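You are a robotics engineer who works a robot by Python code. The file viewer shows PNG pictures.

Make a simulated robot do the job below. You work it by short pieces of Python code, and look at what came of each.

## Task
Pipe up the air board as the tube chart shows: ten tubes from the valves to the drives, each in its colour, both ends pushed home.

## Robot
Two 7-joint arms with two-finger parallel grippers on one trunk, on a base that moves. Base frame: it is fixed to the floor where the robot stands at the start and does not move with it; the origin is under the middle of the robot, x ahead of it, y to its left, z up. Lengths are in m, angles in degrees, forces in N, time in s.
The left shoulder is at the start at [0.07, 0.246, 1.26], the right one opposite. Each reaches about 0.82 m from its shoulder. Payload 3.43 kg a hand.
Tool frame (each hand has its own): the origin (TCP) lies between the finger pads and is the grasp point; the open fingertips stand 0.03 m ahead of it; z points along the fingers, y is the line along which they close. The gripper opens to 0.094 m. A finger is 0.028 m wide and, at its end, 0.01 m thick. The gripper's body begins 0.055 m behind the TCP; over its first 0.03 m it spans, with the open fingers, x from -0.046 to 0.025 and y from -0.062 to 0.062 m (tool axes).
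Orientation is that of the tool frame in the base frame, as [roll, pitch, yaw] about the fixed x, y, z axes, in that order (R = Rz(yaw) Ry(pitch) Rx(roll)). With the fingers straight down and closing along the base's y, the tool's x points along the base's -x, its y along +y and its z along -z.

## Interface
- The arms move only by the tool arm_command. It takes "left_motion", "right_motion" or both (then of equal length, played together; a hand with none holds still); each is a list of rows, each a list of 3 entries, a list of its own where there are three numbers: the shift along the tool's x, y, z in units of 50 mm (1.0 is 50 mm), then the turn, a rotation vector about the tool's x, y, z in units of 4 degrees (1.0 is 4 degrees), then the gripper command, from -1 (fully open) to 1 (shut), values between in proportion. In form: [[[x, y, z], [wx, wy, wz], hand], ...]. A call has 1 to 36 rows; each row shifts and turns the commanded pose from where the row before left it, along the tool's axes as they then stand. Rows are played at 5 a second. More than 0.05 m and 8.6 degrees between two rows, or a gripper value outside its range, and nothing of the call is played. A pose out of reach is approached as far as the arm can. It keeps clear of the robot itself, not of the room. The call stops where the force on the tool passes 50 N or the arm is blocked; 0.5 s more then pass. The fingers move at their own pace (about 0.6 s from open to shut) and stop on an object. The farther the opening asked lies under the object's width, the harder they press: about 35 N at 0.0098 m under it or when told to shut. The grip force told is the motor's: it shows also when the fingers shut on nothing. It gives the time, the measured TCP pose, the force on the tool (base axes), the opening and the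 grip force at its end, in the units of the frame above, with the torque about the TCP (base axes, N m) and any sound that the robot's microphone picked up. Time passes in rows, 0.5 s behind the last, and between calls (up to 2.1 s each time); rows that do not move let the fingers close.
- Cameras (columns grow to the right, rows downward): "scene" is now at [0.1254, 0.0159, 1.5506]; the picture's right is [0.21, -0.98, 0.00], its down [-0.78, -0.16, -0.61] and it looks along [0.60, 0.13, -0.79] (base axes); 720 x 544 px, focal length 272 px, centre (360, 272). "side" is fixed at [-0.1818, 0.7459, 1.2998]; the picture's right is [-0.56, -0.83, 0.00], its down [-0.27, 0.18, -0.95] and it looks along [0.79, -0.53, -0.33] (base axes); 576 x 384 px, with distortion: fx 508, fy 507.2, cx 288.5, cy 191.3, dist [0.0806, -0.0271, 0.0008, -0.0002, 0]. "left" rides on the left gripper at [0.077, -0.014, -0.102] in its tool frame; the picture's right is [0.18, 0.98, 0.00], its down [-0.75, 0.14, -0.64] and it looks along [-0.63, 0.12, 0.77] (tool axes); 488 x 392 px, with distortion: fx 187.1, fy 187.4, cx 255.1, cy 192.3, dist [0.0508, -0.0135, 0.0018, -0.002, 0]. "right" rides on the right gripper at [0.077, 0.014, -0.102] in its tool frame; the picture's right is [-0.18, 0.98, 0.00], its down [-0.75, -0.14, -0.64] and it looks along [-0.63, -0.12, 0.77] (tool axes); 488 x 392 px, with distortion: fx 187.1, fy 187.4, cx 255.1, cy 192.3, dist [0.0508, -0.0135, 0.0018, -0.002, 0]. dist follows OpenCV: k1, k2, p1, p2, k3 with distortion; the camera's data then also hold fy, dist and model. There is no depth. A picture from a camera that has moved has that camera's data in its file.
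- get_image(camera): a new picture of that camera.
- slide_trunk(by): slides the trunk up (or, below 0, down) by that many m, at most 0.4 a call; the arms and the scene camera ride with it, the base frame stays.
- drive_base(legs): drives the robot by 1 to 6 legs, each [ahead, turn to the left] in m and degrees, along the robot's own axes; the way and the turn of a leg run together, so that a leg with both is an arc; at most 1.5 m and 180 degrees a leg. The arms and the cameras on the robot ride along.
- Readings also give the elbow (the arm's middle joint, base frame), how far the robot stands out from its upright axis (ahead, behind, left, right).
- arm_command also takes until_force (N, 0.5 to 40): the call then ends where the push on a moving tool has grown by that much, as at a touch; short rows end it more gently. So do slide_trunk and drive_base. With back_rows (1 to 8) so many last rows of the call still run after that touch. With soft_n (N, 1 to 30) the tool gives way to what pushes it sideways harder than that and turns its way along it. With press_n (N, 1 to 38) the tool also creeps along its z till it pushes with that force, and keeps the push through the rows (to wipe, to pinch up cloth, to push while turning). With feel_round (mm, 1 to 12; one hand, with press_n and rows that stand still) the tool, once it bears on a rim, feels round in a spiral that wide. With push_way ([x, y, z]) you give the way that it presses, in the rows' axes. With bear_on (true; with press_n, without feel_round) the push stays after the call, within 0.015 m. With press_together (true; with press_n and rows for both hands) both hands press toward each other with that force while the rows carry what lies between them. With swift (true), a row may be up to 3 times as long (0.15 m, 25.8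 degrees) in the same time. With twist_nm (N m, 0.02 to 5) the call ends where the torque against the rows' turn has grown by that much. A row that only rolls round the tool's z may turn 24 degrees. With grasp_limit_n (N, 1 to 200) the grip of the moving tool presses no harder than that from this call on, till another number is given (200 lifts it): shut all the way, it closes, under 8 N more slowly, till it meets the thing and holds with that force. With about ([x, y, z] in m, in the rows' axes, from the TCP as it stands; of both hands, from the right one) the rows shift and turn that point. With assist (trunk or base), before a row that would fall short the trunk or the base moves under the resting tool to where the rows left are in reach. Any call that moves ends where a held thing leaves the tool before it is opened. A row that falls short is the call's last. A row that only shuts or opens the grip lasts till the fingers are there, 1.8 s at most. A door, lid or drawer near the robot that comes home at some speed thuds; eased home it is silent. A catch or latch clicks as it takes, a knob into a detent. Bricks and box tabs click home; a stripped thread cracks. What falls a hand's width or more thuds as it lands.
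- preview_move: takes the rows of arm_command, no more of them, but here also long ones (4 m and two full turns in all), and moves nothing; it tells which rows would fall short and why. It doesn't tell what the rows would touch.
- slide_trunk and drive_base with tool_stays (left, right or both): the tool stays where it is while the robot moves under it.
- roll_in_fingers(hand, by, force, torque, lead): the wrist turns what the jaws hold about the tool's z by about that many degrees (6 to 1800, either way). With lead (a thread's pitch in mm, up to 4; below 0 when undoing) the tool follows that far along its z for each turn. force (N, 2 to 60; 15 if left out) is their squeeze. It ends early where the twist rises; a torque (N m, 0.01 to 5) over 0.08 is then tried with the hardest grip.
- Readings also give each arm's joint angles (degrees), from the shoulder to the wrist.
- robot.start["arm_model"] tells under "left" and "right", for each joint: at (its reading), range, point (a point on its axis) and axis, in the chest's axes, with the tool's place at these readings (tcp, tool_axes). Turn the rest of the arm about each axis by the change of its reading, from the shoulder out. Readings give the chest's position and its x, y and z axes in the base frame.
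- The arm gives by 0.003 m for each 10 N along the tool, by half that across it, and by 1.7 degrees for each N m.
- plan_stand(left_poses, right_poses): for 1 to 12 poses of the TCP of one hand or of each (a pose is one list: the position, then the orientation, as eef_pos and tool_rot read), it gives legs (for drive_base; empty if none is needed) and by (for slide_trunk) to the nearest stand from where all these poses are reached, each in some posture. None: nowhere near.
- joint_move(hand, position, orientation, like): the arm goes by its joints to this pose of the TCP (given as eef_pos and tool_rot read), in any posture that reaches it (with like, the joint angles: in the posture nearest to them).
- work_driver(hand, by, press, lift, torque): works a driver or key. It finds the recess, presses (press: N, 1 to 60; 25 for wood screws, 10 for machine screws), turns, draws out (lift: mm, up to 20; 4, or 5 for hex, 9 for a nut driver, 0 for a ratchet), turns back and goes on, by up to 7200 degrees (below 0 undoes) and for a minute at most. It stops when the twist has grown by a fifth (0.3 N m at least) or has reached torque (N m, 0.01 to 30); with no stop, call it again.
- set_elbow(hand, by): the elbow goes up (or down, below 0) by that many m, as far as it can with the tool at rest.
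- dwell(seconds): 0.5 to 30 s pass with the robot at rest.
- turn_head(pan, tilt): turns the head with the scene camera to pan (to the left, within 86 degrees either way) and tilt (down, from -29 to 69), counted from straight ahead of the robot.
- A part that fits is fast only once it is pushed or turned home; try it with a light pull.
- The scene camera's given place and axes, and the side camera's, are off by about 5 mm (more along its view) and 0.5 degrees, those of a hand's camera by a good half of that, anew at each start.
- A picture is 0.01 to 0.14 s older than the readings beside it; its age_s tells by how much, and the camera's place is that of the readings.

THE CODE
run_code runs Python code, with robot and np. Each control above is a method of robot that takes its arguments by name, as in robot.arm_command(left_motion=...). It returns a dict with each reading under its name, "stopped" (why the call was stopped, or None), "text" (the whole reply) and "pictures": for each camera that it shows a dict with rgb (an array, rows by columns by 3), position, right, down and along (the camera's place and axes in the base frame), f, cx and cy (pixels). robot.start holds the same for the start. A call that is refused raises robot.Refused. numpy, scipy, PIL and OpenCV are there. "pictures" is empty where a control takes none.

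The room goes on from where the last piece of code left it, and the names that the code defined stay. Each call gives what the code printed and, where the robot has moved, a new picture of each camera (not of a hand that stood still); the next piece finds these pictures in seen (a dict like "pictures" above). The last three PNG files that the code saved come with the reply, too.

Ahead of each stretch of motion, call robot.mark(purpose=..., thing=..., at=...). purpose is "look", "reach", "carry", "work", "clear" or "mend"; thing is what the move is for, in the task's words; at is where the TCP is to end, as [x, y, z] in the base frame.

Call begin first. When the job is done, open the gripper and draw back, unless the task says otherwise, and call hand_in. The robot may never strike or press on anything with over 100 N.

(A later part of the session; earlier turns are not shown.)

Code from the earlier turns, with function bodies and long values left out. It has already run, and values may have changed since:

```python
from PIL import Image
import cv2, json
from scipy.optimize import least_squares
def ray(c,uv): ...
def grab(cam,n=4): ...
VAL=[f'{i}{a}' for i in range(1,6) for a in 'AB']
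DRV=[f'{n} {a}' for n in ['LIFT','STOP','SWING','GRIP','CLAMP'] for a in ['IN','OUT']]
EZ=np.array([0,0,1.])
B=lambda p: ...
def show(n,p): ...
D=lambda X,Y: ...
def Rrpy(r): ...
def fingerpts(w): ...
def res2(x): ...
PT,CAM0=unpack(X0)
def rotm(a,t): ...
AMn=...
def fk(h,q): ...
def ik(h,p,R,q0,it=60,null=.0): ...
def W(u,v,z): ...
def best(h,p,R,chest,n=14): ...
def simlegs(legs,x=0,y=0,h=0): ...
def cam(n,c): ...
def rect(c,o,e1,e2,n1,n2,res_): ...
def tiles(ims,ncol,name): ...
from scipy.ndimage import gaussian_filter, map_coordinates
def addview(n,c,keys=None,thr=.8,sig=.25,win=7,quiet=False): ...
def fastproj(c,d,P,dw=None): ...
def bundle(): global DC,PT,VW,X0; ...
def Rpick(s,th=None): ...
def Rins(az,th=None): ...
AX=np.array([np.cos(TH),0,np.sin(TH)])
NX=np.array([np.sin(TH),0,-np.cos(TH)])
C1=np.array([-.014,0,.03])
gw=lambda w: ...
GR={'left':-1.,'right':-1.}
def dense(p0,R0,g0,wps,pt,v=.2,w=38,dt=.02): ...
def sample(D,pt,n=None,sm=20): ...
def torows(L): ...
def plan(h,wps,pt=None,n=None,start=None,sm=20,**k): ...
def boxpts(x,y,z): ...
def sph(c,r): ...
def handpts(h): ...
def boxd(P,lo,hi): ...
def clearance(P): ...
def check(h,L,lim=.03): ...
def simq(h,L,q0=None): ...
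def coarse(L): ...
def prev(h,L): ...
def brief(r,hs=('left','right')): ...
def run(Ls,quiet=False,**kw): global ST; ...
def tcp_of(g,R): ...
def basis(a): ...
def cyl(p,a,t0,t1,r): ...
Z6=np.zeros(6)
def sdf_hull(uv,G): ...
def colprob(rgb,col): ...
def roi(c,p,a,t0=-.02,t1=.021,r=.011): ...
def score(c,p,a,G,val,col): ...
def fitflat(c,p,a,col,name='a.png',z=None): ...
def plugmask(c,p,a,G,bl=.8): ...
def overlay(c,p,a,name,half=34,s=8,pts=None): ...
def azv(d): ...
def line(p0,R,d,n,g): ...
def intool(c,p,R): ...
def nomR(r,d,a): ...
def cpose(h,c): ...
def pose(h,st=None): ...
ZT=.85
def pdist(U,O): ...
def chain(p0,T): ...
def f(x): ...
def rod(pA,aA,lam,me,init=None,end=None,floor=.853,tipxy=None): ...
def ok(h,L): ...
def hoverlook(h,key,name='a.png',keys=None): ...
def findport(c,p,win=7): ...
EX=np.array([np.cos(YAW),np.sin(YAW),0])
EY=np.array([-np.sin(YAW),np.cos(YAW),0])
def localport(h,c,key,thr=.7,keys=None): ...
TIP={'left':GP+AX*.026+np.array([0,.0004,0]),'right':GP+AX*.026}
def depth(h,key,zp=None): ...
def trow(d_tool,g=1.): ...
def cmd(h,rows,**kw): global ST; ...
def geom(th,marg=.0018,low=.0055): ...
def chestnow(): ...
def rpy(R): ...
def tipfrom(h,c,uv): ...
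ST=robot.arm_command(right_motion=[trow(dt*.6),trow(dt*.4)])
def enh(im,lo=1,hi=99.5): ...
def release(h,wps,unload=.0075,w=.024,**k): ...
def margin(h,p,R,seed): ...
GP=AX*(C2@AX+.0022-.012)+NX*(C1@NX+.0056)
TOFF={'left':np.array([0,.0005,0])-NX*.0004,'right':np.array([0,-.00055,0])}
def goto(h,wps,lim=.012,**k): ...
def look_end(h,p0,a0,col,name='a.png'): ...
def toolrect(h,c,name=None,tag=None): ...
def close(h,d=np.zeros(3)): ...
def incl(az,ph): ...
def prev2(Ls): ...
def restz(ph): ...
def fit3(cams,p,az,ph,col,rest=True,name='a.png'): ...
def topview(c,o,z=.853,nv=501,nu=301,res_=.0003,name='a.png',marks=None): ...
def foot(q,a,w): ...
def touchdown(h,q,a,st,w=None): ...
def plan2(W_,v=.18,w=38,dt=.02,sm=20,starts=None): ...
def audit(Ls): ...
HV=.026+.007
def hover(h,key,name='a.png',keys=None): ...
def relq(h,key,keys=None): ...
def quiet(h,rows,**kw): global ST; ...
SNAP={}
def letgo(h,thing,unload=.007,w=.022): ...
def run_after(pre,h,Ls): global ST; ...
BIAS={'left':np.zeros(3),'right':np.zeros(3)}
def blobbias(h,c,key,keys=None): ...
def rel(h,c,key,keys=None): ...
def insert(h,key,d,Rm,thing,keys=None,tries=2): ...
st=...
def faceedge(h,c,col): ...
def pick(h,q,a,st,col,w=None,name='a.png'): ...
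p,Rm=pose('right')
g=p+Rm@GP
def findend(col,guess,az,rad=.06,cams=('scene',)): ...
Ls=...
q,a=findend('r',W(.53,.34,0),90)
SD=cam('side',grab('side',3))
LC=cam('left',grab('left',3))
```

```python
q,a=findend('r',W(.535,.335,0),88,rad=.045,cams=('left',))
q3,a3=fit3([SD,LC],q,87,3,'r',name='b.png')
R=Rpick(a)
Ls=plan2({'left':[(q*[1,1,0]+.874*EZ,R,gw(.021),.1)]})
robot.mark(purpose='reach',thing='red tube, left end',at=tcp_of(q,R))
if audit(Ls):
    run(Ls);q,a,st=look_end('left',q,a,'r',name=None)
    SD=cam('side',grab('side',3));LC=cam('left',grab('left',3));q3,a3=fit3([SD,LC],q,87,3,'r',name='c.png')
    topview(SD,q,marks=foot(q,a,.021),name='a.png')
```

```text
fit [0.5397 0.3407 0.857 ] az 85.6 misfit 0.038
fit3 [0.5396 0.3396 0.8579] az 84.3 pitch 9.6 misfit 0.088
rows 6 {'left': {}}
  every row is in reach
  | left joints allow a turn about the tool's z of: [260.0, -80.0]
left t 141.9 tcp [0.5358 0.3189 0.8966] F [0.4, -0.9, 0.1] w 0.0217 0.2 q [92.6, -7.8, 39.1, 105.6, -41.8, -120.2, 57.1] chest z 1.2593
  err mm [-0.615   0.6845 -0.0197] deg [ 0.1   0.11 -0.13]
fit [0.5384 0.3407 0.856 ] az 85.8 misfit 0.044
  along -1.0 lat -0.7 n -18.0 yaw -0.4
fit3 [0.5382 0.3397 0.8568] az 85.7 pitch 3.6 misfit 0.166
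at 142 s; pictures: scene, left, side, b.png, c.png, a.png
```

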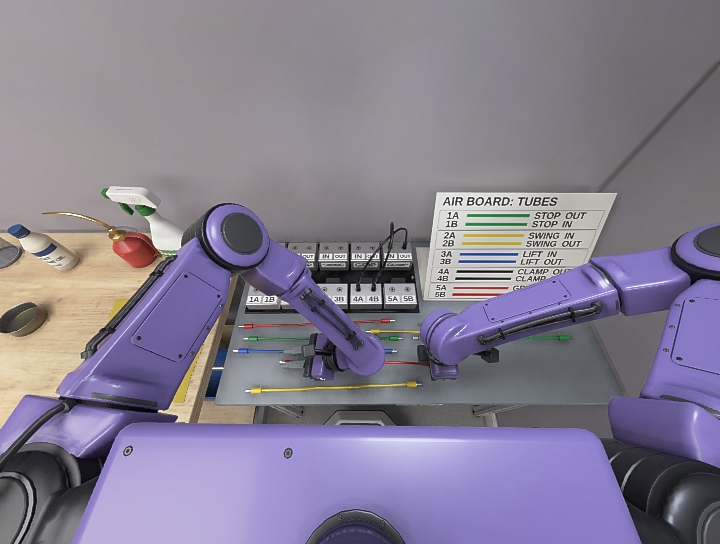

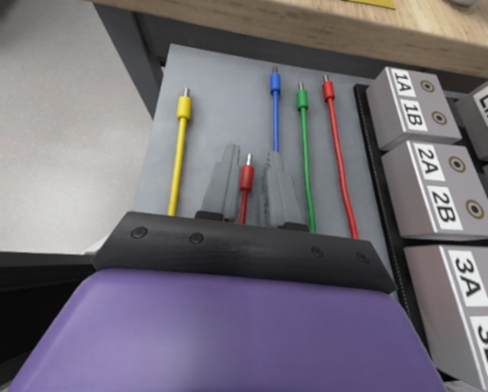

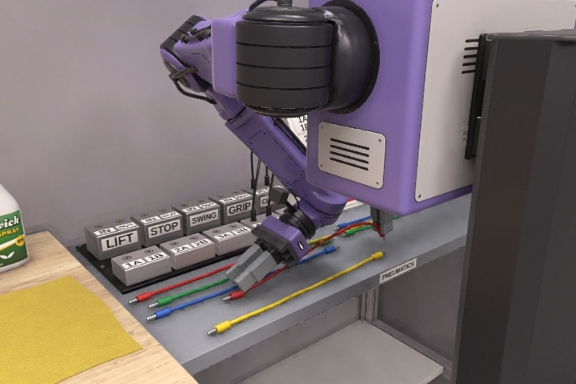

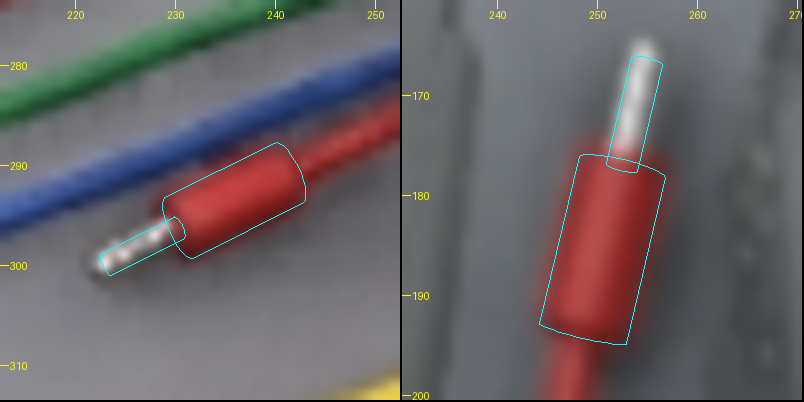

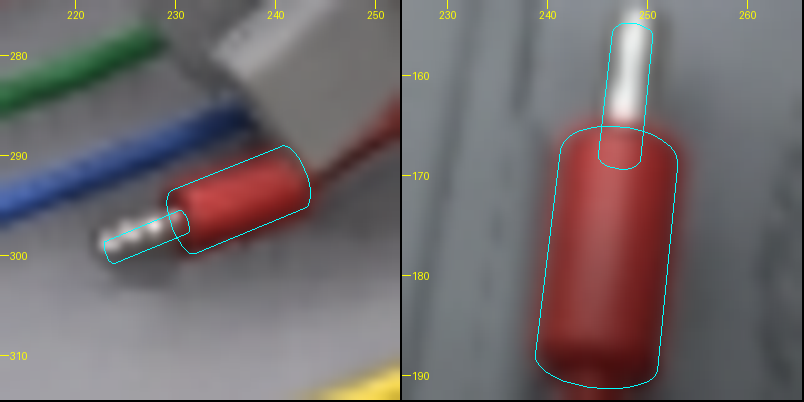

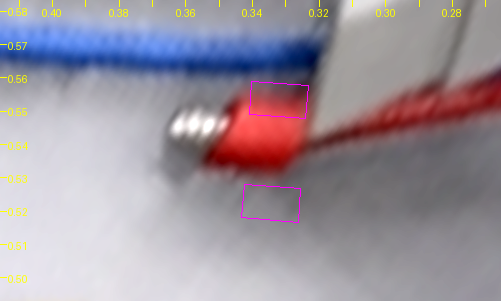

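```python
print(pick('left',q,a,st,'r',w=.018))
def carry_plan(dkey,wait,lr=212,ll=118,via=None):
    pd_=PT[dkey];b=B(pd_);pl,Rl=pose('left');pr,Rr=pose('right');gl=pl+Rl@GP;gr=pr+Rr@GP
    return pd_,b,gl,Rl,gr,Rr
pd_,b,gl,Rl,gr,Rr=carry_plan('GRIP OUT',None)
Ls=plan2({'left':[(gl+.025*EZ-.008*EY,Rl,1.,.08),(W(.62,.30,.96),Rins(95,np.radians(85))),(W(.73,.28,1.03),Rins(110)),(W(.855,.175,1.02),Rins(118)),(pd_+EZ*.052,Rins(118),1.,.1),(pd_+EZ*HV,Rins(118),1.,.05)],
 'right':[(gr+.015*EZ+.008*EY,Rr),(W(.59,.03,.95),Rins(255,np.radians(80))),(W(.63,.045,1.02),Rins(230)),(W(.665,.03,1.025),Rins(205)),(W(.675,.03,1.01),Rins(195)),None]})
okk=audit(Ls)
```

```text
touched corner z 0.8498 0.8494 F [0.1, -0.8, 0.9] q [90.0, -8.2, 38.5, 102.7, -42.8, -120.3, 57.0] []
fit [0.5385 0.3417 0.8554] az 86.7 misfit 0.138
  along 2.6 lat -1.3 yaw -0.7
  | left joints allow a turn about the tool's z of: [260.0, -80.0]
left t 145.9 tcp [0.5355 0.3185 0.8786] F [-0.4, 0.0, 0.4] w 0.011 35.2 q [90.0, -8.0, 38.4, 103.1, -43.0, -120.0, 57.1] chest z 1.2552
  face 2.5
True
rows 28 {'left': {'table': (0.018, 0), 'wall': (0.019, 28)}, 'right': {}}
 hand gap 0.04 3 span [0.35 0.33 0.31 0.29 0.27 0.26 0.24 0.24 0.22 0.22]
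  every row is in reach
at 146 s; pictures: scene, left, side, a.png
```

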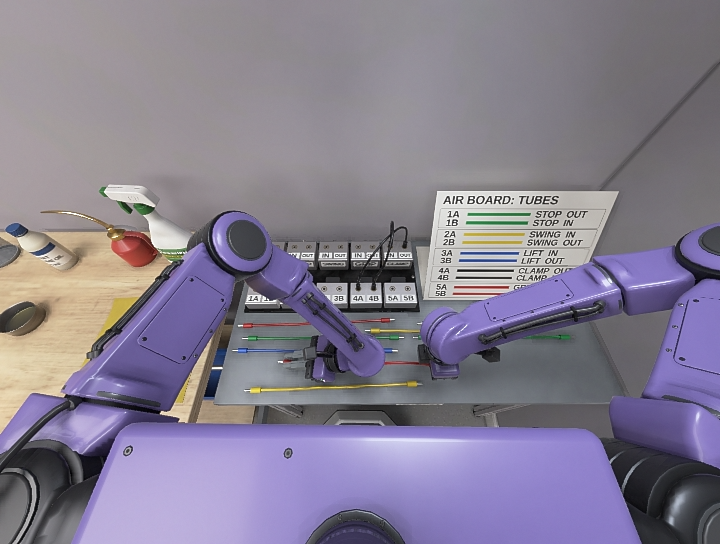

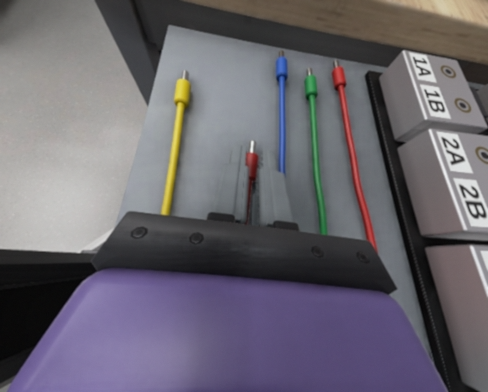

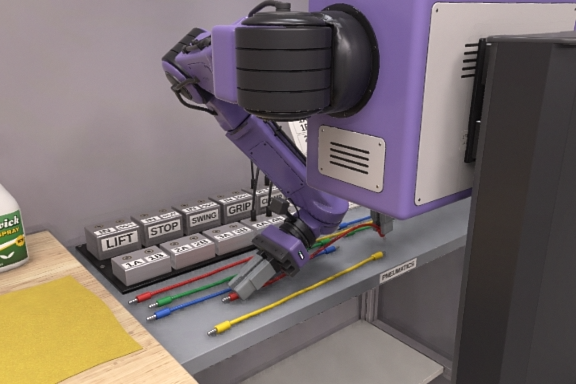

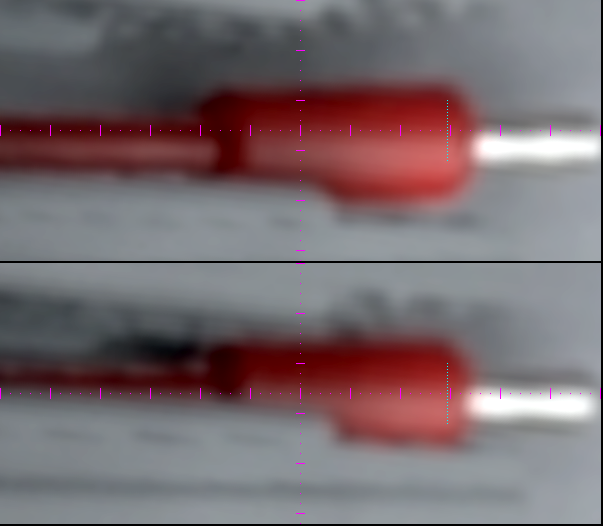

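```python
def inhand(h,c,col,setit=True):
    cc=cam(h,c);p,Rm=cpose(h,c);f=faceedge(h,c,col)
    m=rect(cc,p+Rm@(GP+TOFF[h]+AX*(.009+f)),Rm@AX,Rm[:,1],41,241,.0001).astype(float);v=colprob(m,col).mean(1)
    if h=='right': v=v[::-1]
    hi=np.median(v[135:160]);lo=np.median(v[205:235]);i=150+np.argmax(v[150:]<(hi+lo)/2);lat=((i-120)*.0001-.0058)*(1 if h=='left' else -1)
    print('  in hand: face',round(f*1e3,2),'lat',round(lat*1e3,2))
    if setit: TIP[h]=GP+AX*(.0255+f)+TOFF[h]+np.array([0,lat,0])
for h in('left','right'): inhand(h,grab(h,3),'r')
robot.mark(purpose='carry',thing='red tube to GRIP OUT and valve 5B',at=tcp_of(pd_+.012*EZ,Rins(118)))
run(Ls)
def athover(h,key,col,keys=None):
    c=grab(h,4);inhand(h,c,col);blobbias(h,c,key,keys);return hover(h,key,keys=keys)
c,d,Rm=athover('left','GRIP OUT','r')
```

```text
in hand: face 2.5 lat -0.7
  in hand: face 0.8 lat -0.2
  | left joints allow a turn about the tool's z of: [180.0, -250.0]
  | right joints allow a turn about the tool's z of: [70.0, -340.0]
left t 151.9 tcp [0.8477 0.1466 0.9635] F [0.3, -0.7, 0.2] w 0.011 34.9 q [82.4, 20.4, 79.6, 74.6, -75.3, -53.2, 6.0] chest z 1.2569
right t 151.9 tcp [0.657  0.0266 1.0331] F [-0.3, 0.3, -0.3] w 0.011 35.1 q [109.8, 56.1, 58.1, 140.5, -105.3, -73.5, 99.0] chest z 1.2569
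  err mm [ 0.4375 -0.1555 -1.5036] deg [-0.14 -0.17 -0.13]
  err mm [ 0.4575  0.5719 -0.3647] deg [ 0.2  -0.    0.04]
  in hand: face 2.3 lat -0.4
  blob bias mm [0.1044 0.0642 0.0021]
  ports used ['5A', '5B', 'SWING OUT', 'GRIP IN'] shift [-0.0209 -1.2498 -0.0094] res 0.7
  port minus tip (u,v,z) mm [-0.72 -0.56 -3.79]  lateral -0.9  toward camera -0.15
at 152 s; pictures: scene, right, left, side, a.png
```

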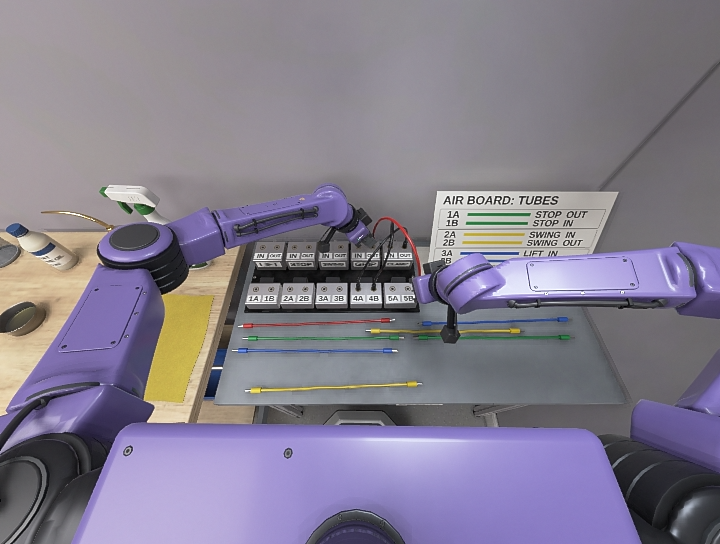

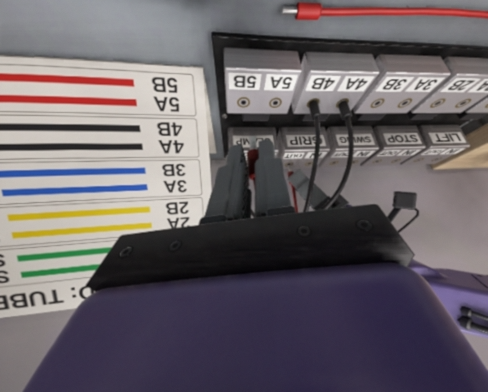

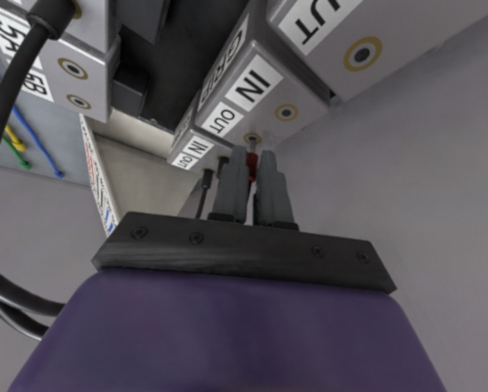

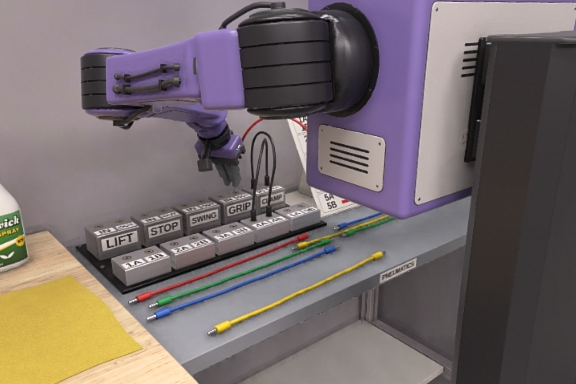

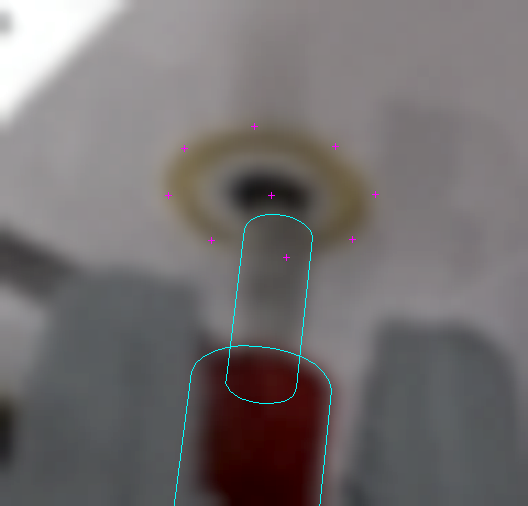

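```python
BIAS['left']=-Rm[:,1]*.00015;d=rel('left',c,'GRIP OUT')
print(insert('left','GRIP OUT',d,Rm,'red tube into GRIP OUT'))
```

```text
ports used ['5A', '5B', 'SWING OUT', 'GRIP IN'] shift [-0.0209 -1.2498 -0.0094] res 0.7
  port minus tip (u,v,z) mm [-0.96 -0.69 -3.79]  lateral -1.18  toward camera -0.16
   left done F [1.7, -0.3, 3.8] []
ports used ['5A', '5B', 'SWING OUT', 'GRIP IN'] res  0.9   port minus tip (u,v,z) mm [-0.04  0.05  7.5 ]  lateral -0.01  toward camera 0.06
   left done F [1.2, 1.3, 19.7] ['heard: snap']
ports used ['5A', '5B', 'SWING OUT', 'GRIP IN'] res  1.1   port minus tip (u,v,z) mm [-0.09  0.19 14.02]  lateral 0.09  toward camera 0.21
True
at 156 s; pictures: scene, left, side
```

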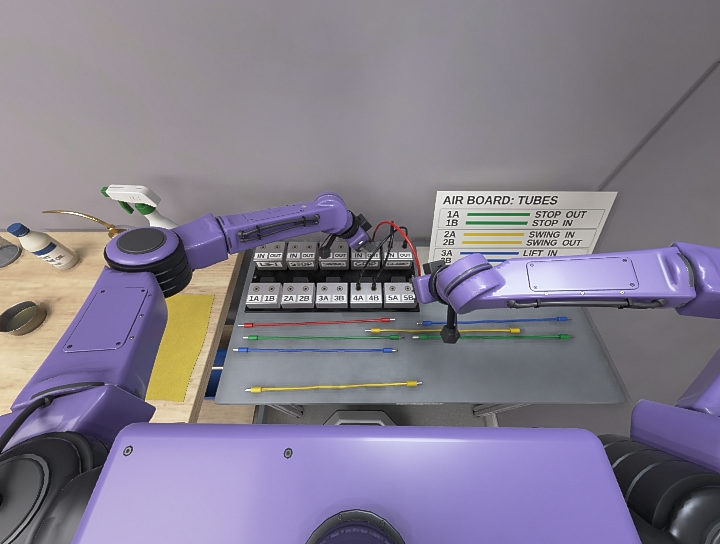

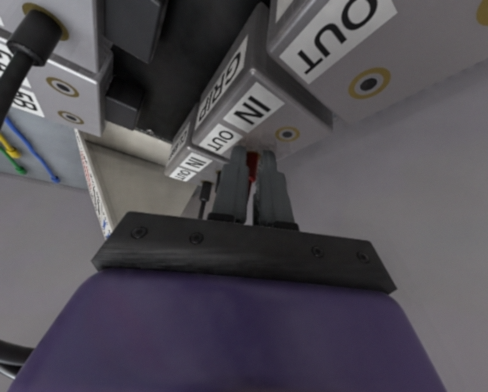

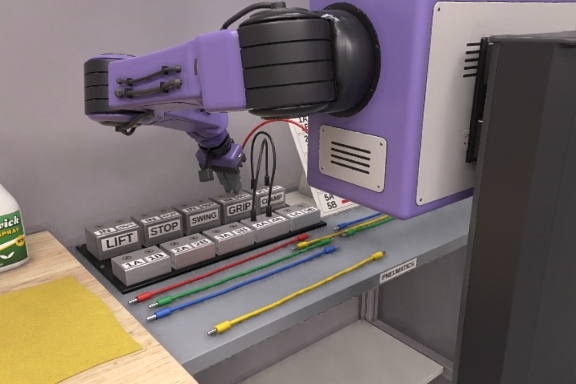

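```python
def swap(dkey,vkey,lr,lwps,thing):
    pre,(p,Rm)=letgo('left',thing+' in '+dkey);GR['left']=gw(.022);g=p+Rm@GP;pv=PT[vkey];Ri=Rins(lr)
    Ls=plan2({'left':[(g-Rm[:,2]*.03+EY*.005,Rm,None,.1)]+lwps,'right':[None,None,(pv+azv(lr)*.012+EZ*.075,Ri),(pv+EZ*.05,Ri,1.,.1),(pv+EZ*(HV+.002),Ri,1.,.05)]})
    if not audit(Ls): GR['left']=1.;return False
    run_after(pre,'left',Ls);return True
if swap('GRIP OUT','5B',188,[(W(.84,.24,1.0),Rins(115)),(W(.71,.38,1.0),Rins(100,np.radians(80))),(W(.66,.40,.99),Rins(95,np.radians(95))),(W(.64,.40,.99),Rins(95,np.radians(100)))],'red tube'):
    c,d,Rm=athover('right','5B','r')
```

```text
rows 16 {'left': {'wall': (0.021, 0)}, 'right': {}}
 hand gap 0.132 0 span [0.22 0.22 0.26 0.3  0.36 0.38]
  every row is in reach
  | left joints allow a turn about the tool's z of: [190.0, -240.0]
  | right joints allow a turn about the tool's z of: [70.0, -360.0]
left t 160.4 tcp [0.6417 0.3997 1.024 ] F [0.2, -0.4, -0.3] w 0.0221 0.0 q [104.9, 60.4, 66.0, 126.7, -60.0, -105.7, 14.2] chest z 1.2548
right t 160.4 tcp [0.7072 0.0272 0.9471] F [-1.1, -0.1, -0.8] w 0.011 34.8 q [98.0, 45.3, 55.3, 124.4, -117.9, -67.8, 107.5] chest z 1.2548
  in hand: face 0.8 lat -0.5
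  blob bias mm [-0.0224  0.0556 -0.0247]
  ports used ['5A', '5B'] shift [-0.7497  0.1957 -0.7327] res 0.4
  port minus tip (u,v,z) mm [ 0.    3.31 -8.2 ]  lateral 3.27  toward camera -0.46
at 160 s; pictures: scene, right, left, side, a.png
```

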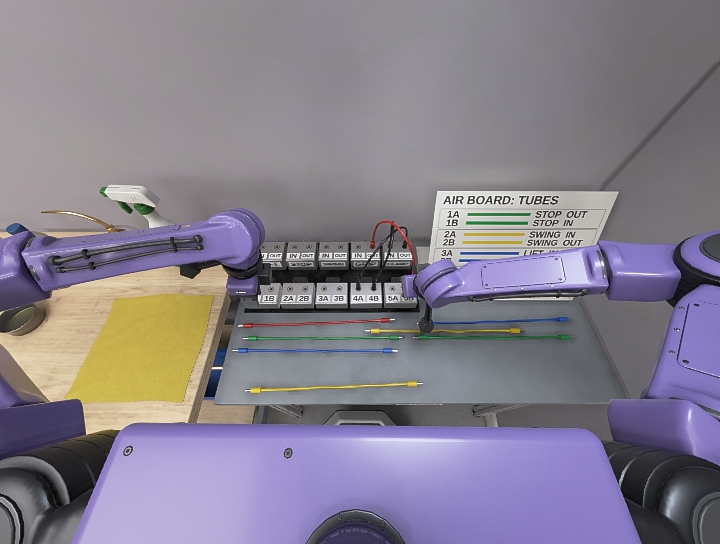

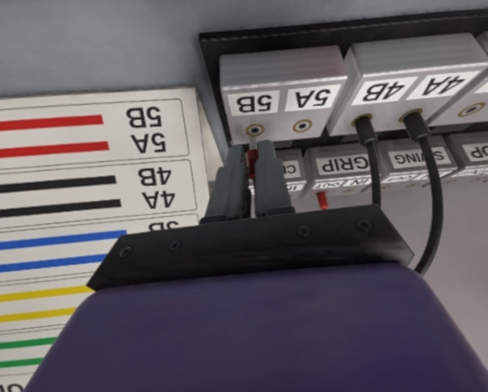

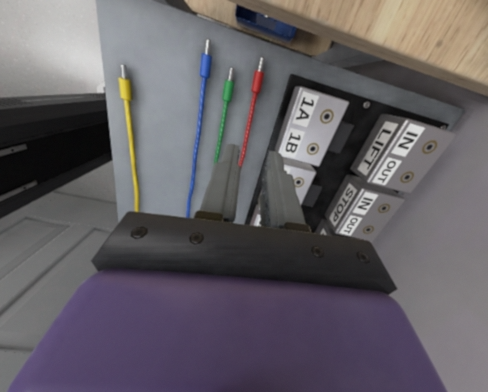

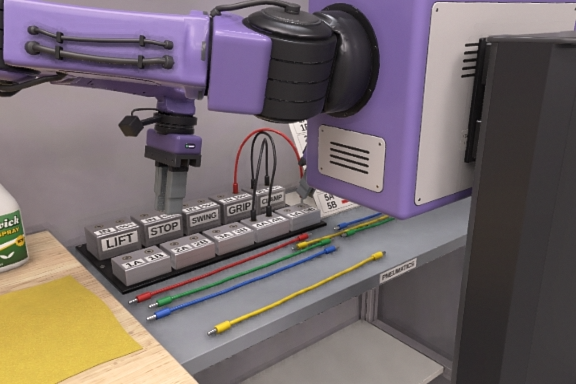

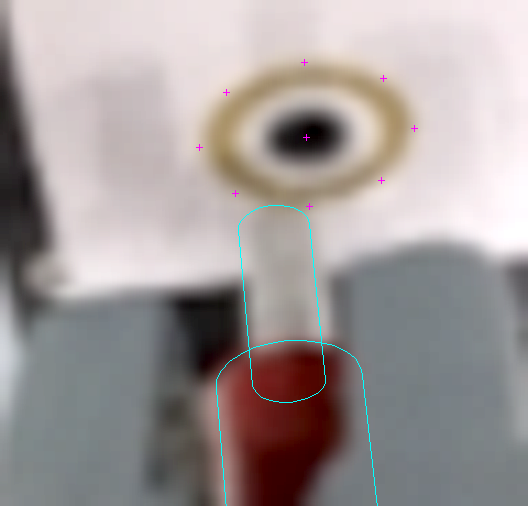

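```python
REF={}
def setref(h,c,key,d):
    p,Rm=cpose(h,c);REF[h]=(c,p+Rm@TIP[h]+d,key)
def track(h,c):
    c0,pq0,key=REF[h];a,b=cam(h,c0),cam(h,c);row=VAL if key in VAL else DRV;P=[]
    for k in row:
        if np.linalg.norm(PT[k]-PT[key])<.11:
            P+=[PT[k]-PT[key]+EX*x+EY*y for x in np.arange(-.034,.0095,.0008) for y in np.arange(-.018,.0181,.0008) if not(x>-.012 and k in SNAP)]
    P=np.array(P)+pq0
    def good(cc,P):
        uv=fastproj(cc,Z6,P);ty=fastproj(cc,Z6,(lambda s:(s[0]+s[1]@TIP[h])[None])(cpose(h,c0 if cc is a else c)))[0]
        return (uv.min(1)>6)&(uv[:,0]<480)&(uv[:,1]<200)&~((abs(uv[:,0]-ty[0])<42)&(uv[:,1]>ty[1]-4))&((P-cc['position'])@cc['along']>.04)
    P=P[good(a,P)&good(b,P)]
    def hp(cc,s): g=np.log(cc['rgb'].astype(float).mean(-1)+15);return gaussian_filter(g,s)-gaussian_filter(g,6)
    t=np.zeros(3)
    for s in(2,.8):
        A_,B_=hp(a,s),hp(b,s);uv=fastproj(a,Z6,P);va=map_coordinates(A_,uv.T[::-1],order=1)
        f=lambda t:map_coordinates(B_,fastproj(b,Z6,P+t*1e-3).T[::-1],order=1)-va
        r=least_squares(f,t,diff_step=None,x_scale=1,loss='soft_l1',f_scale=.04,jac=lambda t:np.array([(f(t+e*.1)-f(t-e*.1))/.2 for e in np.eye(3)]).T);t=r.x
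    p,Rm=cpose(h,c);d=pq0+t*1e-3-p-Rm@TIP[h];l=-(Rm[:,2])*[1,1,0];l/=np.linalg.norm(l)
    print('  tracked: lateral',round(d@Rm[:,1]*1e3,2),'toward camera',round(d@l*1e3,2),'z',round(d[2]*1e3,2),'n',len(P),'misfit',round(r.fun.std()/va.std(),2));return d,r.fun.std()/va.std()
relq0=relq
def relq(h,key,keys=None):
    c=grab(h,3);import io,contextlib
    with contextlib.redirect_stdout(io.StringIO()) as f: d=rel(h,c,key,keys)
    s=f.getvalue().split('\n');print(s[0].split('shift')[0].strip(),s[1].split(']')[-1],'z',round(d[2]*1e3,2))
    d2,mf=track(h,c);npt=s[0].count("'")//2
    if mf<.45: d=d2 if npt<3 else (d+d2)/2
    return d,cpose(h,c)[1]
TIP['right']=GP+AX*.0263+TOFF['right']+np.array([0,-.00005,0]);d=rel('right',c,'5B');setref('right',c,'5B',d)
print(insert('right','5B',d,Rm,'red tube into valve 5B'))
```

```text
ports used ['5A', '5B'] shift [-0.7497  0.1957 -0.7327] res 0.4
  port minus tip (u,v,z) mm [ 0.06  2.86 -8.2 ]  lateral 2.82  toward camera -0.46
   right done F [-0.9, 0.3, 0.5] []
ports used ['5A']   lateral -0.14  toward camera 0.29 z -3.8
  tracked: lateral -0.11 toward camera 0.38 z -3.63 n 5860 misfit 0.13
   right done F [1.2, 0.6, 3.9] []
ports used ['5A']   lateral -0.33  toward camera 0.02 z 7.8
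  tracked: lateral -0.12 toward camera -0.32 z 7.59 n 4609 misfit 0.18
   right done F [0.7, -1.5, 19.2] ['heard: snap']
ports used ['5A']   lateral -0.35  toward camera 0.61 z 14.45
  tracked: lateral -0.18 toward camera -0.08 z 14.03 n 3993 misfit 0.2
True
at 165 s; pictures: scene, right, side
```

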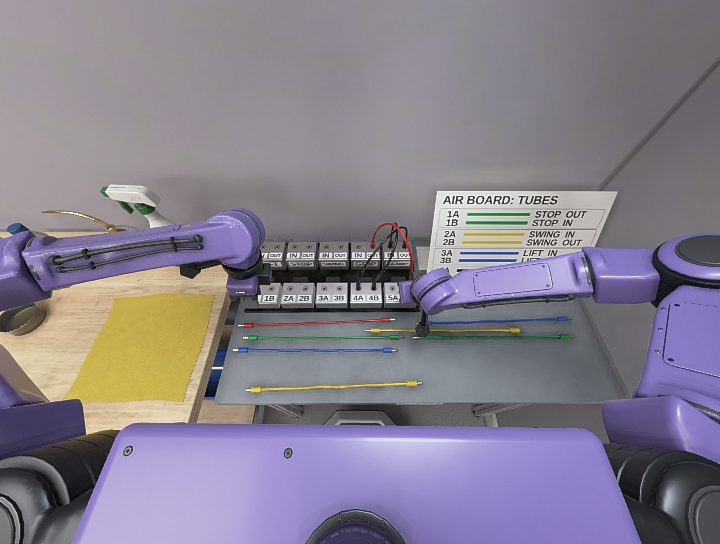

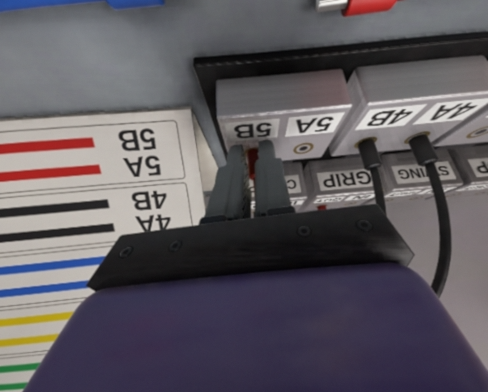

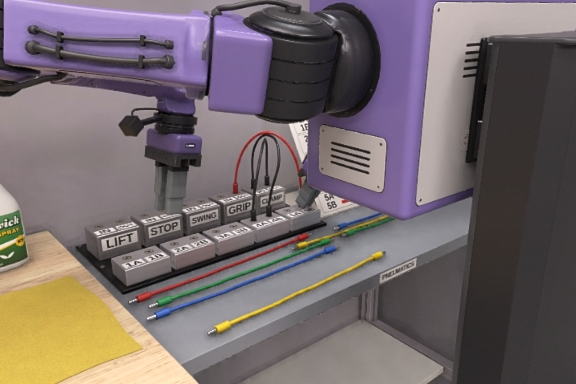

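```python
REFS={'5A':(REF['right'][0],REF['right'][1]+PT['5A']-PT['5B'],'5A')}
LC=cam('left',grab('left',3));p,Rm=cpose('left',LC if False else robot.get_image(camera='left')['pictures']['left'])
topview(LC,W(.71,.42,0),z=.89,name='a.png',res_=.0003,nv=501,nu=401)
for uv in[(92.5,258),(397,288),(127,212),(371,240)]:
    o,d=ray(LC,uv);o=Rm.T@(o-p);d=Rm.T@d
    print(uv,[(o+d*(x-o[0])/d[0]).round(4) for x in(.025,.02)])
def margin2(h,p,R,seed,ch):
    c_,Rc=ch;bm=(-99,None)
    for j1,j2,j3 in[(0,0,0),(-20,10,20),(-40,20,40),(20,-10,-15)]:
        q,e=ik(h,Rc.T@(p-R@GP-c_),Rc.T@R,np.array(seed)+[j1,j2,j3,0,0,0,0],null=.3)
        if e<1e-3:
            m=np.min(np.minimum(q-AMn[h]['rng'][:,0],AMn[h]['rng'][:,1]-q))
            if m>bm[0]:bm=(round(m),round(q[3]))
    return bm
sl=[95,0,35,105,-45,-110,55];sr=[95,10,25,110,-60,-100,50];il=[90,10,70,70,-70,-45,5];ir=[100,20,50,115,-115,-60,110]
T=[('left',k,PT[k],Rpick(EY),sl) for k in['y1L','r1L']]+[('right',k,PT[k],Rpick(-EY),sr) for k in['r1R','b1R','b2R','y2R']]+[('left',k,PT[k]+.03*EZ,Rins(a_),il) for k,a_ in[('GRIP IN',118),('LIFT IN',140)]]+[('right',k,PT[k]+.03*EZ,Rins(a_),ir) for k,a_ in[('5A',190),('2A',200),('1A',205)]]+[('right','stage',W(.6,.06,.882),Rpick(incl(270,52)),sr),('left','stage',W(.6,.41,.882),Rpick(incl(90,52)),sl),('left','stageY',W(.49,.39,.882),Rpick(incl(90,52)),sl)]
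for ub,vb in[(.245,.17),(.245,.23),(.245,.26),(.22,.25)]:
    print(ub,vb,[(k,margin2(h,p_,R_,s_,(W(ub,vb,1.26),np.array([EX,EY,EZ]).T))) for h,k,p_,R_,s_ in T])
print(B(np.array(ST['chest position'])))
```

```text
(92.5, 258) [array([ 0.025 , -0.0459, -0.0737]), array([ 0.02 , -0.049, -0.071])]
(397, 288) [array([ 0.025 ,  0.0457, -0.0743]), array([ 0.02  ,  0.051 , -0.0718])]
(127, 212) [array([ 0.025 , -0.0458, -0.0567]), array([ 0.02  , -0.0489, -0.0525])]
(371, 240) [array([ 0.025 ,  0.0463, -0.0559]), array([ 0.02  ,  0.0517, -0.0516])]
0.245 0.17 [('y1L', (26, 116)), ('r1L', (40, 99)), ('r1R', (4, 61)), ('b1R', (4, 78)), ('b2R', (46, 98)), ('y2R', (36, 108)), ('GRIP IN', (48, 77)), ('LIFT IN', (54, 90)), ('5A', (23, 121)), ('2A', (16, 79)), ('1A', (-99, None)), ('stage', (24, 120)), ('stage', (16, 128)), ('stageY', (-99, None))]
0.245 0.23 [('y1L', (17, 108)), ('r1L', (29, 93)), ('r1R', (13, 75)), ('b1R', (13, 90)), ('b2R', (52, 92)), ('y2R', (37, 107)), ('GRIP IN', (39, 70)), ('LIFT IN', (51, 93)), ('5A', (19, 125)), ('2A', (27, 93)), ('1A', (10, 72)), ('stage', (19, 125)), ('stage', (18, 126)), ('stageY', (2, 142))]
0.245 0.26 [('y1L', (13, 104)), ('r1L', (24, 89)), ('r1R', (17, 80)), ('b1R', (17, 95)), ('b2R', (55, 89)), ('y2R', (38, 106)), ('GRIP IN', (33, 65)), ('LIFT IN', (51, 93)), ('5A', (18, 126)), ('2A', (33, 98)), ('1A', (17, 80)), ('stage', (17, 127)), ('stage', (20, 124)), ('stageY', (4, 140))]
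0.22 0.25 [('y1L', (15, 103)), ('r1L', (26, 86)), ('r1R', (16, 73)), ('b1R', (16, 90)), ('b2R', (59, 85)), ('y2R', (42, 102)), ('GRIP IN', (31, 58)), ('LIFT IN', (58, 86)), ('5A', (23, 121)), ('2A', (31, 92)), ('1A', (14, 72)), ('stage', (22, 122)), ('stage', (24, 120)), ('stageY', (7, 137))]
[0.2441 0.1683 1.2564]
at 165 s; pictures: a.png
```

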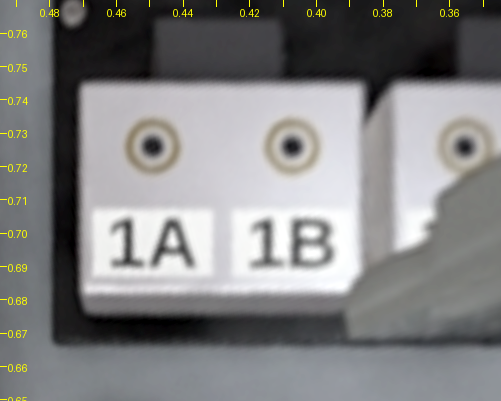

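```python
def handpts(h): return np.array(boxpts((-.025,.025),(-.048,.048),(-.055,-.108))+[[-.046,0,-.06],[-.046,0,-.085]]+sph((0,0,-.125),.037)+sph((0,0,-.19),.06)+sph((.087,-.016 if h=='left' else .016,-.114),.022))
pre,(p,Rm)=letgo('right','red tube in valve 5B');GR['right']=gw(.022);g=p+Rm@GP
Ls=plan2({'right':[(g-Rm[:,2]*.035,Rm,None,.1),(W(.63,-.02,.975),Rins(235,np.radians(88)))]})
if audit(Ls):
    run_after(pre,'right',Ls)
    x,y,hd=ST['robot x, y, heading'];goal=W(.235,.25,0)
    mk=lambda s:[[float(s[0]),-45.],[float(s[0]),45.+5.8-hd],[float(s[1]),0.]]
    s=least_squares(lambda s:(simlegs(mk(s),x,y,np.radians(hd))-goal)[:2],[-.11,.19]).x;print(mk(s))
    robot.mark(purpose='reach',thing='left part of the air board and the tubes there',at=W(.62,.48,1.02).round(3).tolist())
    ST=robot.drive_base(legs=mk(s));brief(ST);print(B(np.array(ST['chest position'])),ST['robot x, y, heading'])
```

```text
rows 12 {'right': {}}
  every row is in reach
  | right joints allow a turn about the tool's z of: [240.0, -210.0]
right t 168.8 tcp [ 0.6252 -0.0275  1.0064] F [-0.4, 0.1, 0.5] w 0.0218 0.1 q [115.6, 56.1, 51.9, 129.4, -66.1, -79.3, 35.0] chest z 1.2545
[[-0.10877187933834555, -45.0], [-0.10877187933834555, 45.9], [0.18231211346896894, 0.0]]
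left t 174.7 tcp [0.6226 0.4808 1.0254] F [-0.2, -0.8, -0.6] w 0.0221 0.0 q [105.1, 60.4, 65.7, 126.7, -59.9, -105.6, 14.1] chest z 1.2564
right t 174.7 tcp [0.6037 0.0541 1.0082] F [0.1, 0.0, 0.4] w 0.0218 0.0 q [115.8, 56.1, 51.8, 129.4, -65.9, -79.3, 35.0] chest z 1.2564
[0.2242 0.2506 1.2564] [0.2047, 0.271, 4.6]
at 175 s; pictures: scene, right, left, side
```

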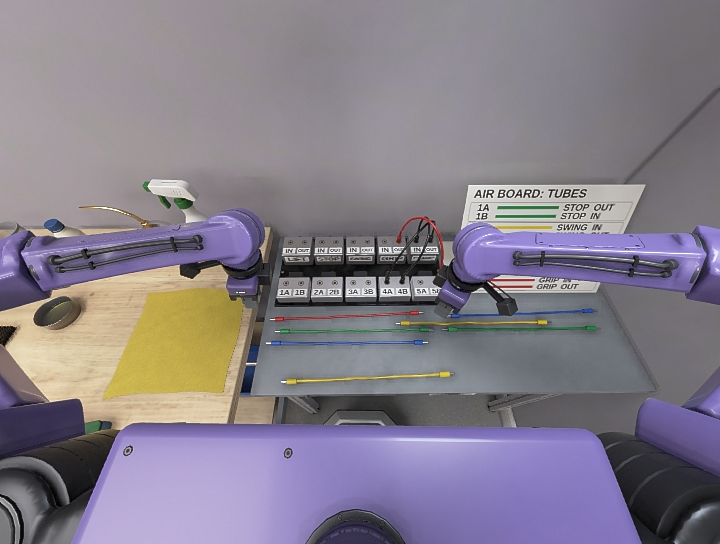

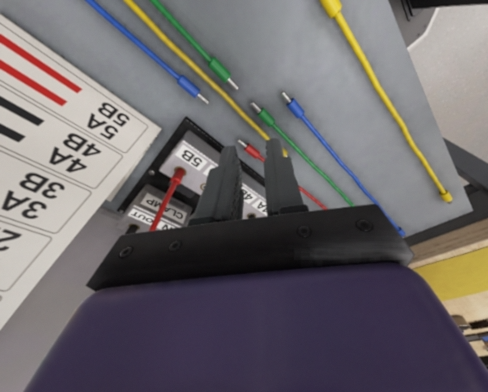

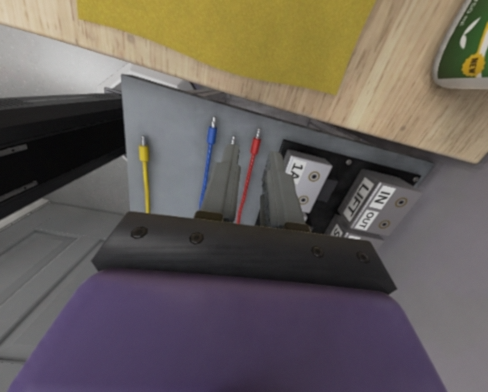

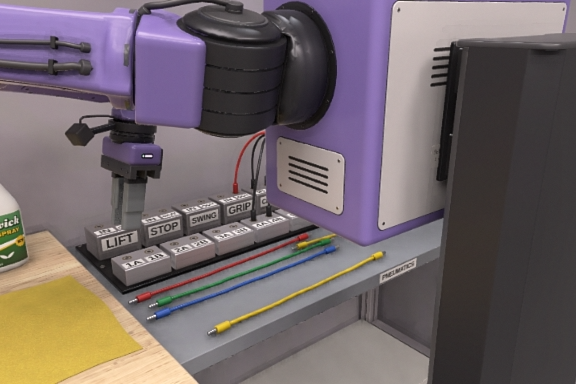

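```python
for n in('left','scene'):
    c=grab(n,3);cc=cam(n,c);print(n,[(k,(B(q_-PT[k])[:2]*1e3).round(1).tolist()) for k in['1A','1B','2B','3B','LIFT IN','LIFT OUT','SWING IN'] for q_,s_ in[findport(cc,PT[k])] if s_>.75])
def clearance(P):
    P=np.c_[P@EX,P@EY,P[:,2]];o={}
    o['table']=boxd(P,(.444,-.46,0),(.92,.5,ZT));o['bench']=boxd(P,(.28,.52,0),(.92,2,.9));o['wall']=.92-P[:,0];o['rwall']=P[:,1]+.47
    o['valves']=boxd(P,(.683,.01,0),(.747,.472,.89));o['drives']=boxd(P,(.812,.01,0),(.877,.472,.91))
    o['bottle']=np.minimum(boxd(P,(.785,.585,0),(.855,.70,1.05)),boxd(P,(.79,.595,0),(.85,.73,1.17)))
    t=np.clip(((P[:,0]-.705)*.15+(P[:,2]-.85)*.262)/(.15**2+.262**2),0,1)
    o['chart']=np.sqrt((P[:,0]-.705-.15*t)**2+(P[:,2]-.85-.262*t)**2+np.maximum(P[:,1]+.014,0)**2)
    return {k:v.min() for k,v in o.items()}
pe=PT['r1L']*[1,1,0]+.856*EZ;R=Rpick(azv(85))
Ls=plan2({'left':[(pe+W(-.008,-.005,.07),Rpick(azv(87),np.radians(35))),(pe+.02*EZ,R,gw(.022),.1)]})
print(check('left',[(pe-R@GP,R,0)]))
robot.mark(purpose='reach',thing='red tube on the left, left end',at=tcp_of(pe,R))
if audit(Ls): run(Ls);q,a,st=look_end('left',pe,azv(91),'r')
```

```text
left [('1A', [-0.1, 0.2]), ('LIFT IN', [-0.1, 0.1]), ('LIFT OUT', [-0.0, 0.1])]
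scene [('1A', [-0.0, 0.3]), ('1B', [-0.1, 0.4]), ('2B', [-0.1, -0.2]), ('3B', [-0.2, 0.5]), ('LIFT IN', [-0.1, -0.1]), ('LIFT OUT', [-0.3, -0.1])]
{'table': (0.018, 0), 'valves': (0.008, 0)}
rows 9 {'left': {'valves': (0.016, 9)}}
  every row is in reach
  | left joints allow a turn about the tool's z of: [230.0, -150.0]
left t 177.0 tcp [0.6316 0.4419 0.8978] F [0.1, -0.8, -0.1] w 0.0221 0.0 q [92.3, 5.7, 41.4, 95.7, -50.8, -126.9, 42.6] chest z 1.2534
  err mm [-0.2418  0.3137  0.0265] deg [-0.06  0.17  0.12]
fit [0.6347 0.4633 0.856 ] az 92.1 misfit 0.084
  along -0.9 lat 1.0 n -20.0 yaw -7.0
at 177 s; pictures: scene, right, left, side, a.png
```

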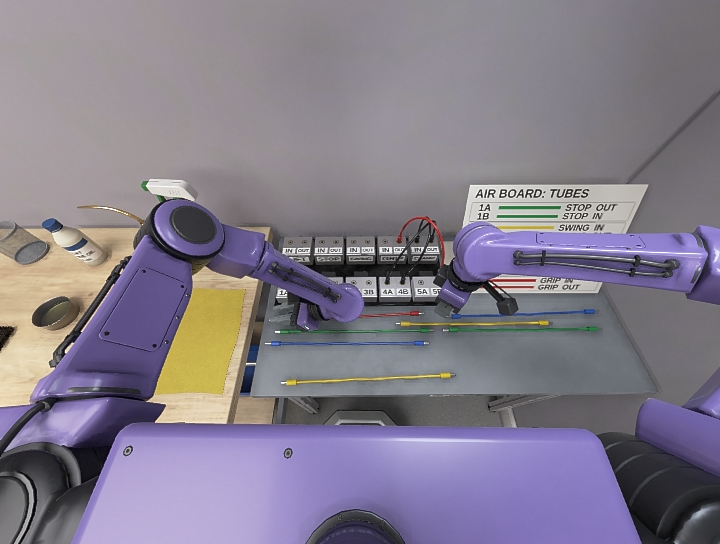

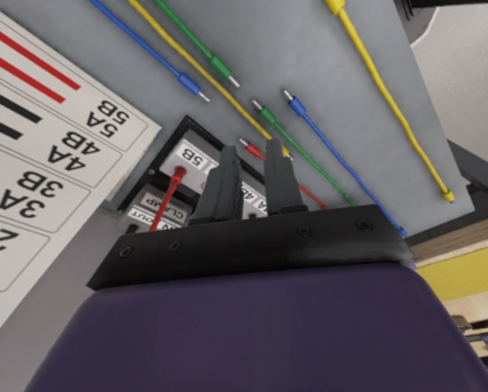

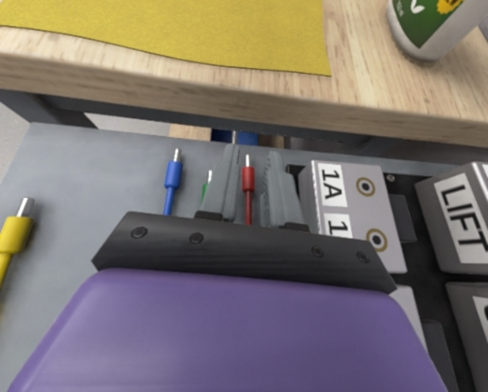

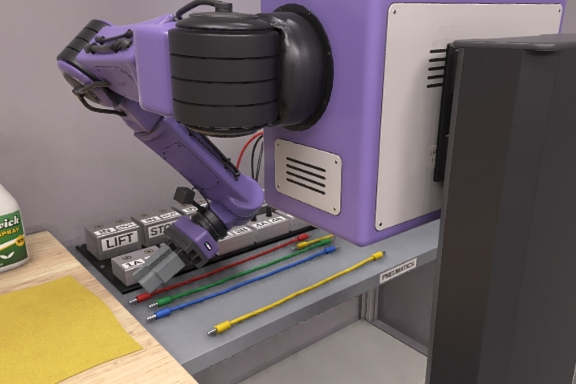

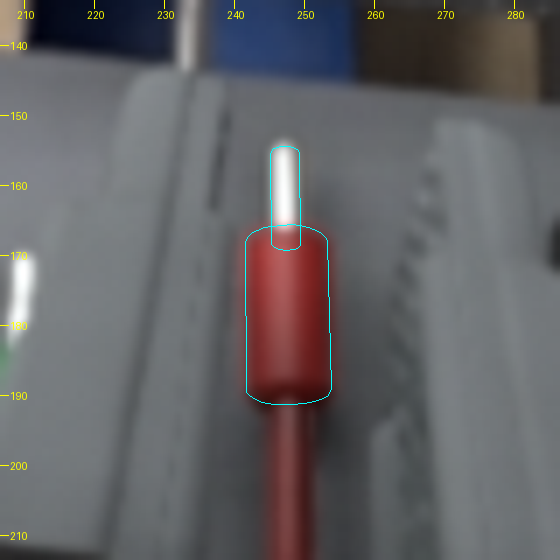

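```python
if pick('left',q,azv(87),st,'r'):
    p,Rm=pose('left');g=p+Rm@GP;pe=PT['r1R']*[1,1,0]+.856*EZ
    Ls=plan2({'left':[(g+.012*EZ-.003*EY,Rm,1.,.08),(W(.62,.447,.885),Rpick(incl(94,30))),(W(.615,.438,.887),Rpick(incl(96,52)))],
     'right':[None,(W(.625,.07,.96),Rpick(azv(262),np.radians(12))),(pe+W(-.004,0,.075),Rpick(azv(277),np.radians(32)))]})
    robot.mark(purpose='reach',thing='red tube, right end',at=tcp_of(pe,Rpick(azv(280))))
    if audit(Ls):
        run(Ls);q,a=findend('r',pe,272,rad=.04,cams=('right',))
```

```text
touched corner z 0.8499 0.8509 F [-0.3, 0.3, 0.5] q [89.0, 4.4, 40.8, 90.8, -51.6, -125.5, 41.4] []
fit [0.6344 0.463  0.8555] az 92.7 misfit 0.123
  along 0.6 lat -1.3 yaw -5.7
  | left joints allow a turn about the tool's z of: [230.0, -150.0]
left t 180.0 tcp [0.6336 0.4397 0.8765] F [0.8, -0.8, 0.3] w 0.0111 35.4 q [89.0, 4.2, 40.8, 90.6, -51.4, -125.6, 41.4] chest z 1.2534
  face 2.7
rows 11 {'left': {'table': (0.017, 0), 'valves': (0.003, 1)}, 'right': {}}
 hand gap 0.099 11 span [0.42 0.41 0.39 0.36]
  every row is in reach
  | left joints allow a turn about the tool's z of: [190.0, -160.0]
  | right joints allow a turn about the tool's z of: [180.0, -220.0]
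left t 182.6 tcp [0.6142 0.442  0.9175] F [-0.2, 0.8, -0.2] w 0.0111 34.5 q [91.8, 51.3, 61.7, 122.4, -79.3, -89.4, 17.8] chest z 1.2525
right t 182.6 tcp [0.6443 0.107  0.9591] F [0.0, -0.1, -0.2] w 0.0218 0.2 q [107.4, 15.2, 50.6, 108.0, -58.4, -101.2, 20.5] chest z 1.2525
  err mm [-1.0656  1.6454 -0.2671] deg [ 0.25 -0.12  0.18]
  err mm [ 1.4509  0.3926 -1.5495] deg [-0.15 -0.23 -0.13]
fit [0.6483 0.0937 0.857 ] az -85.1 misfit 0.043
at 183 s; pictures: scene, right, left, side, a.png
```

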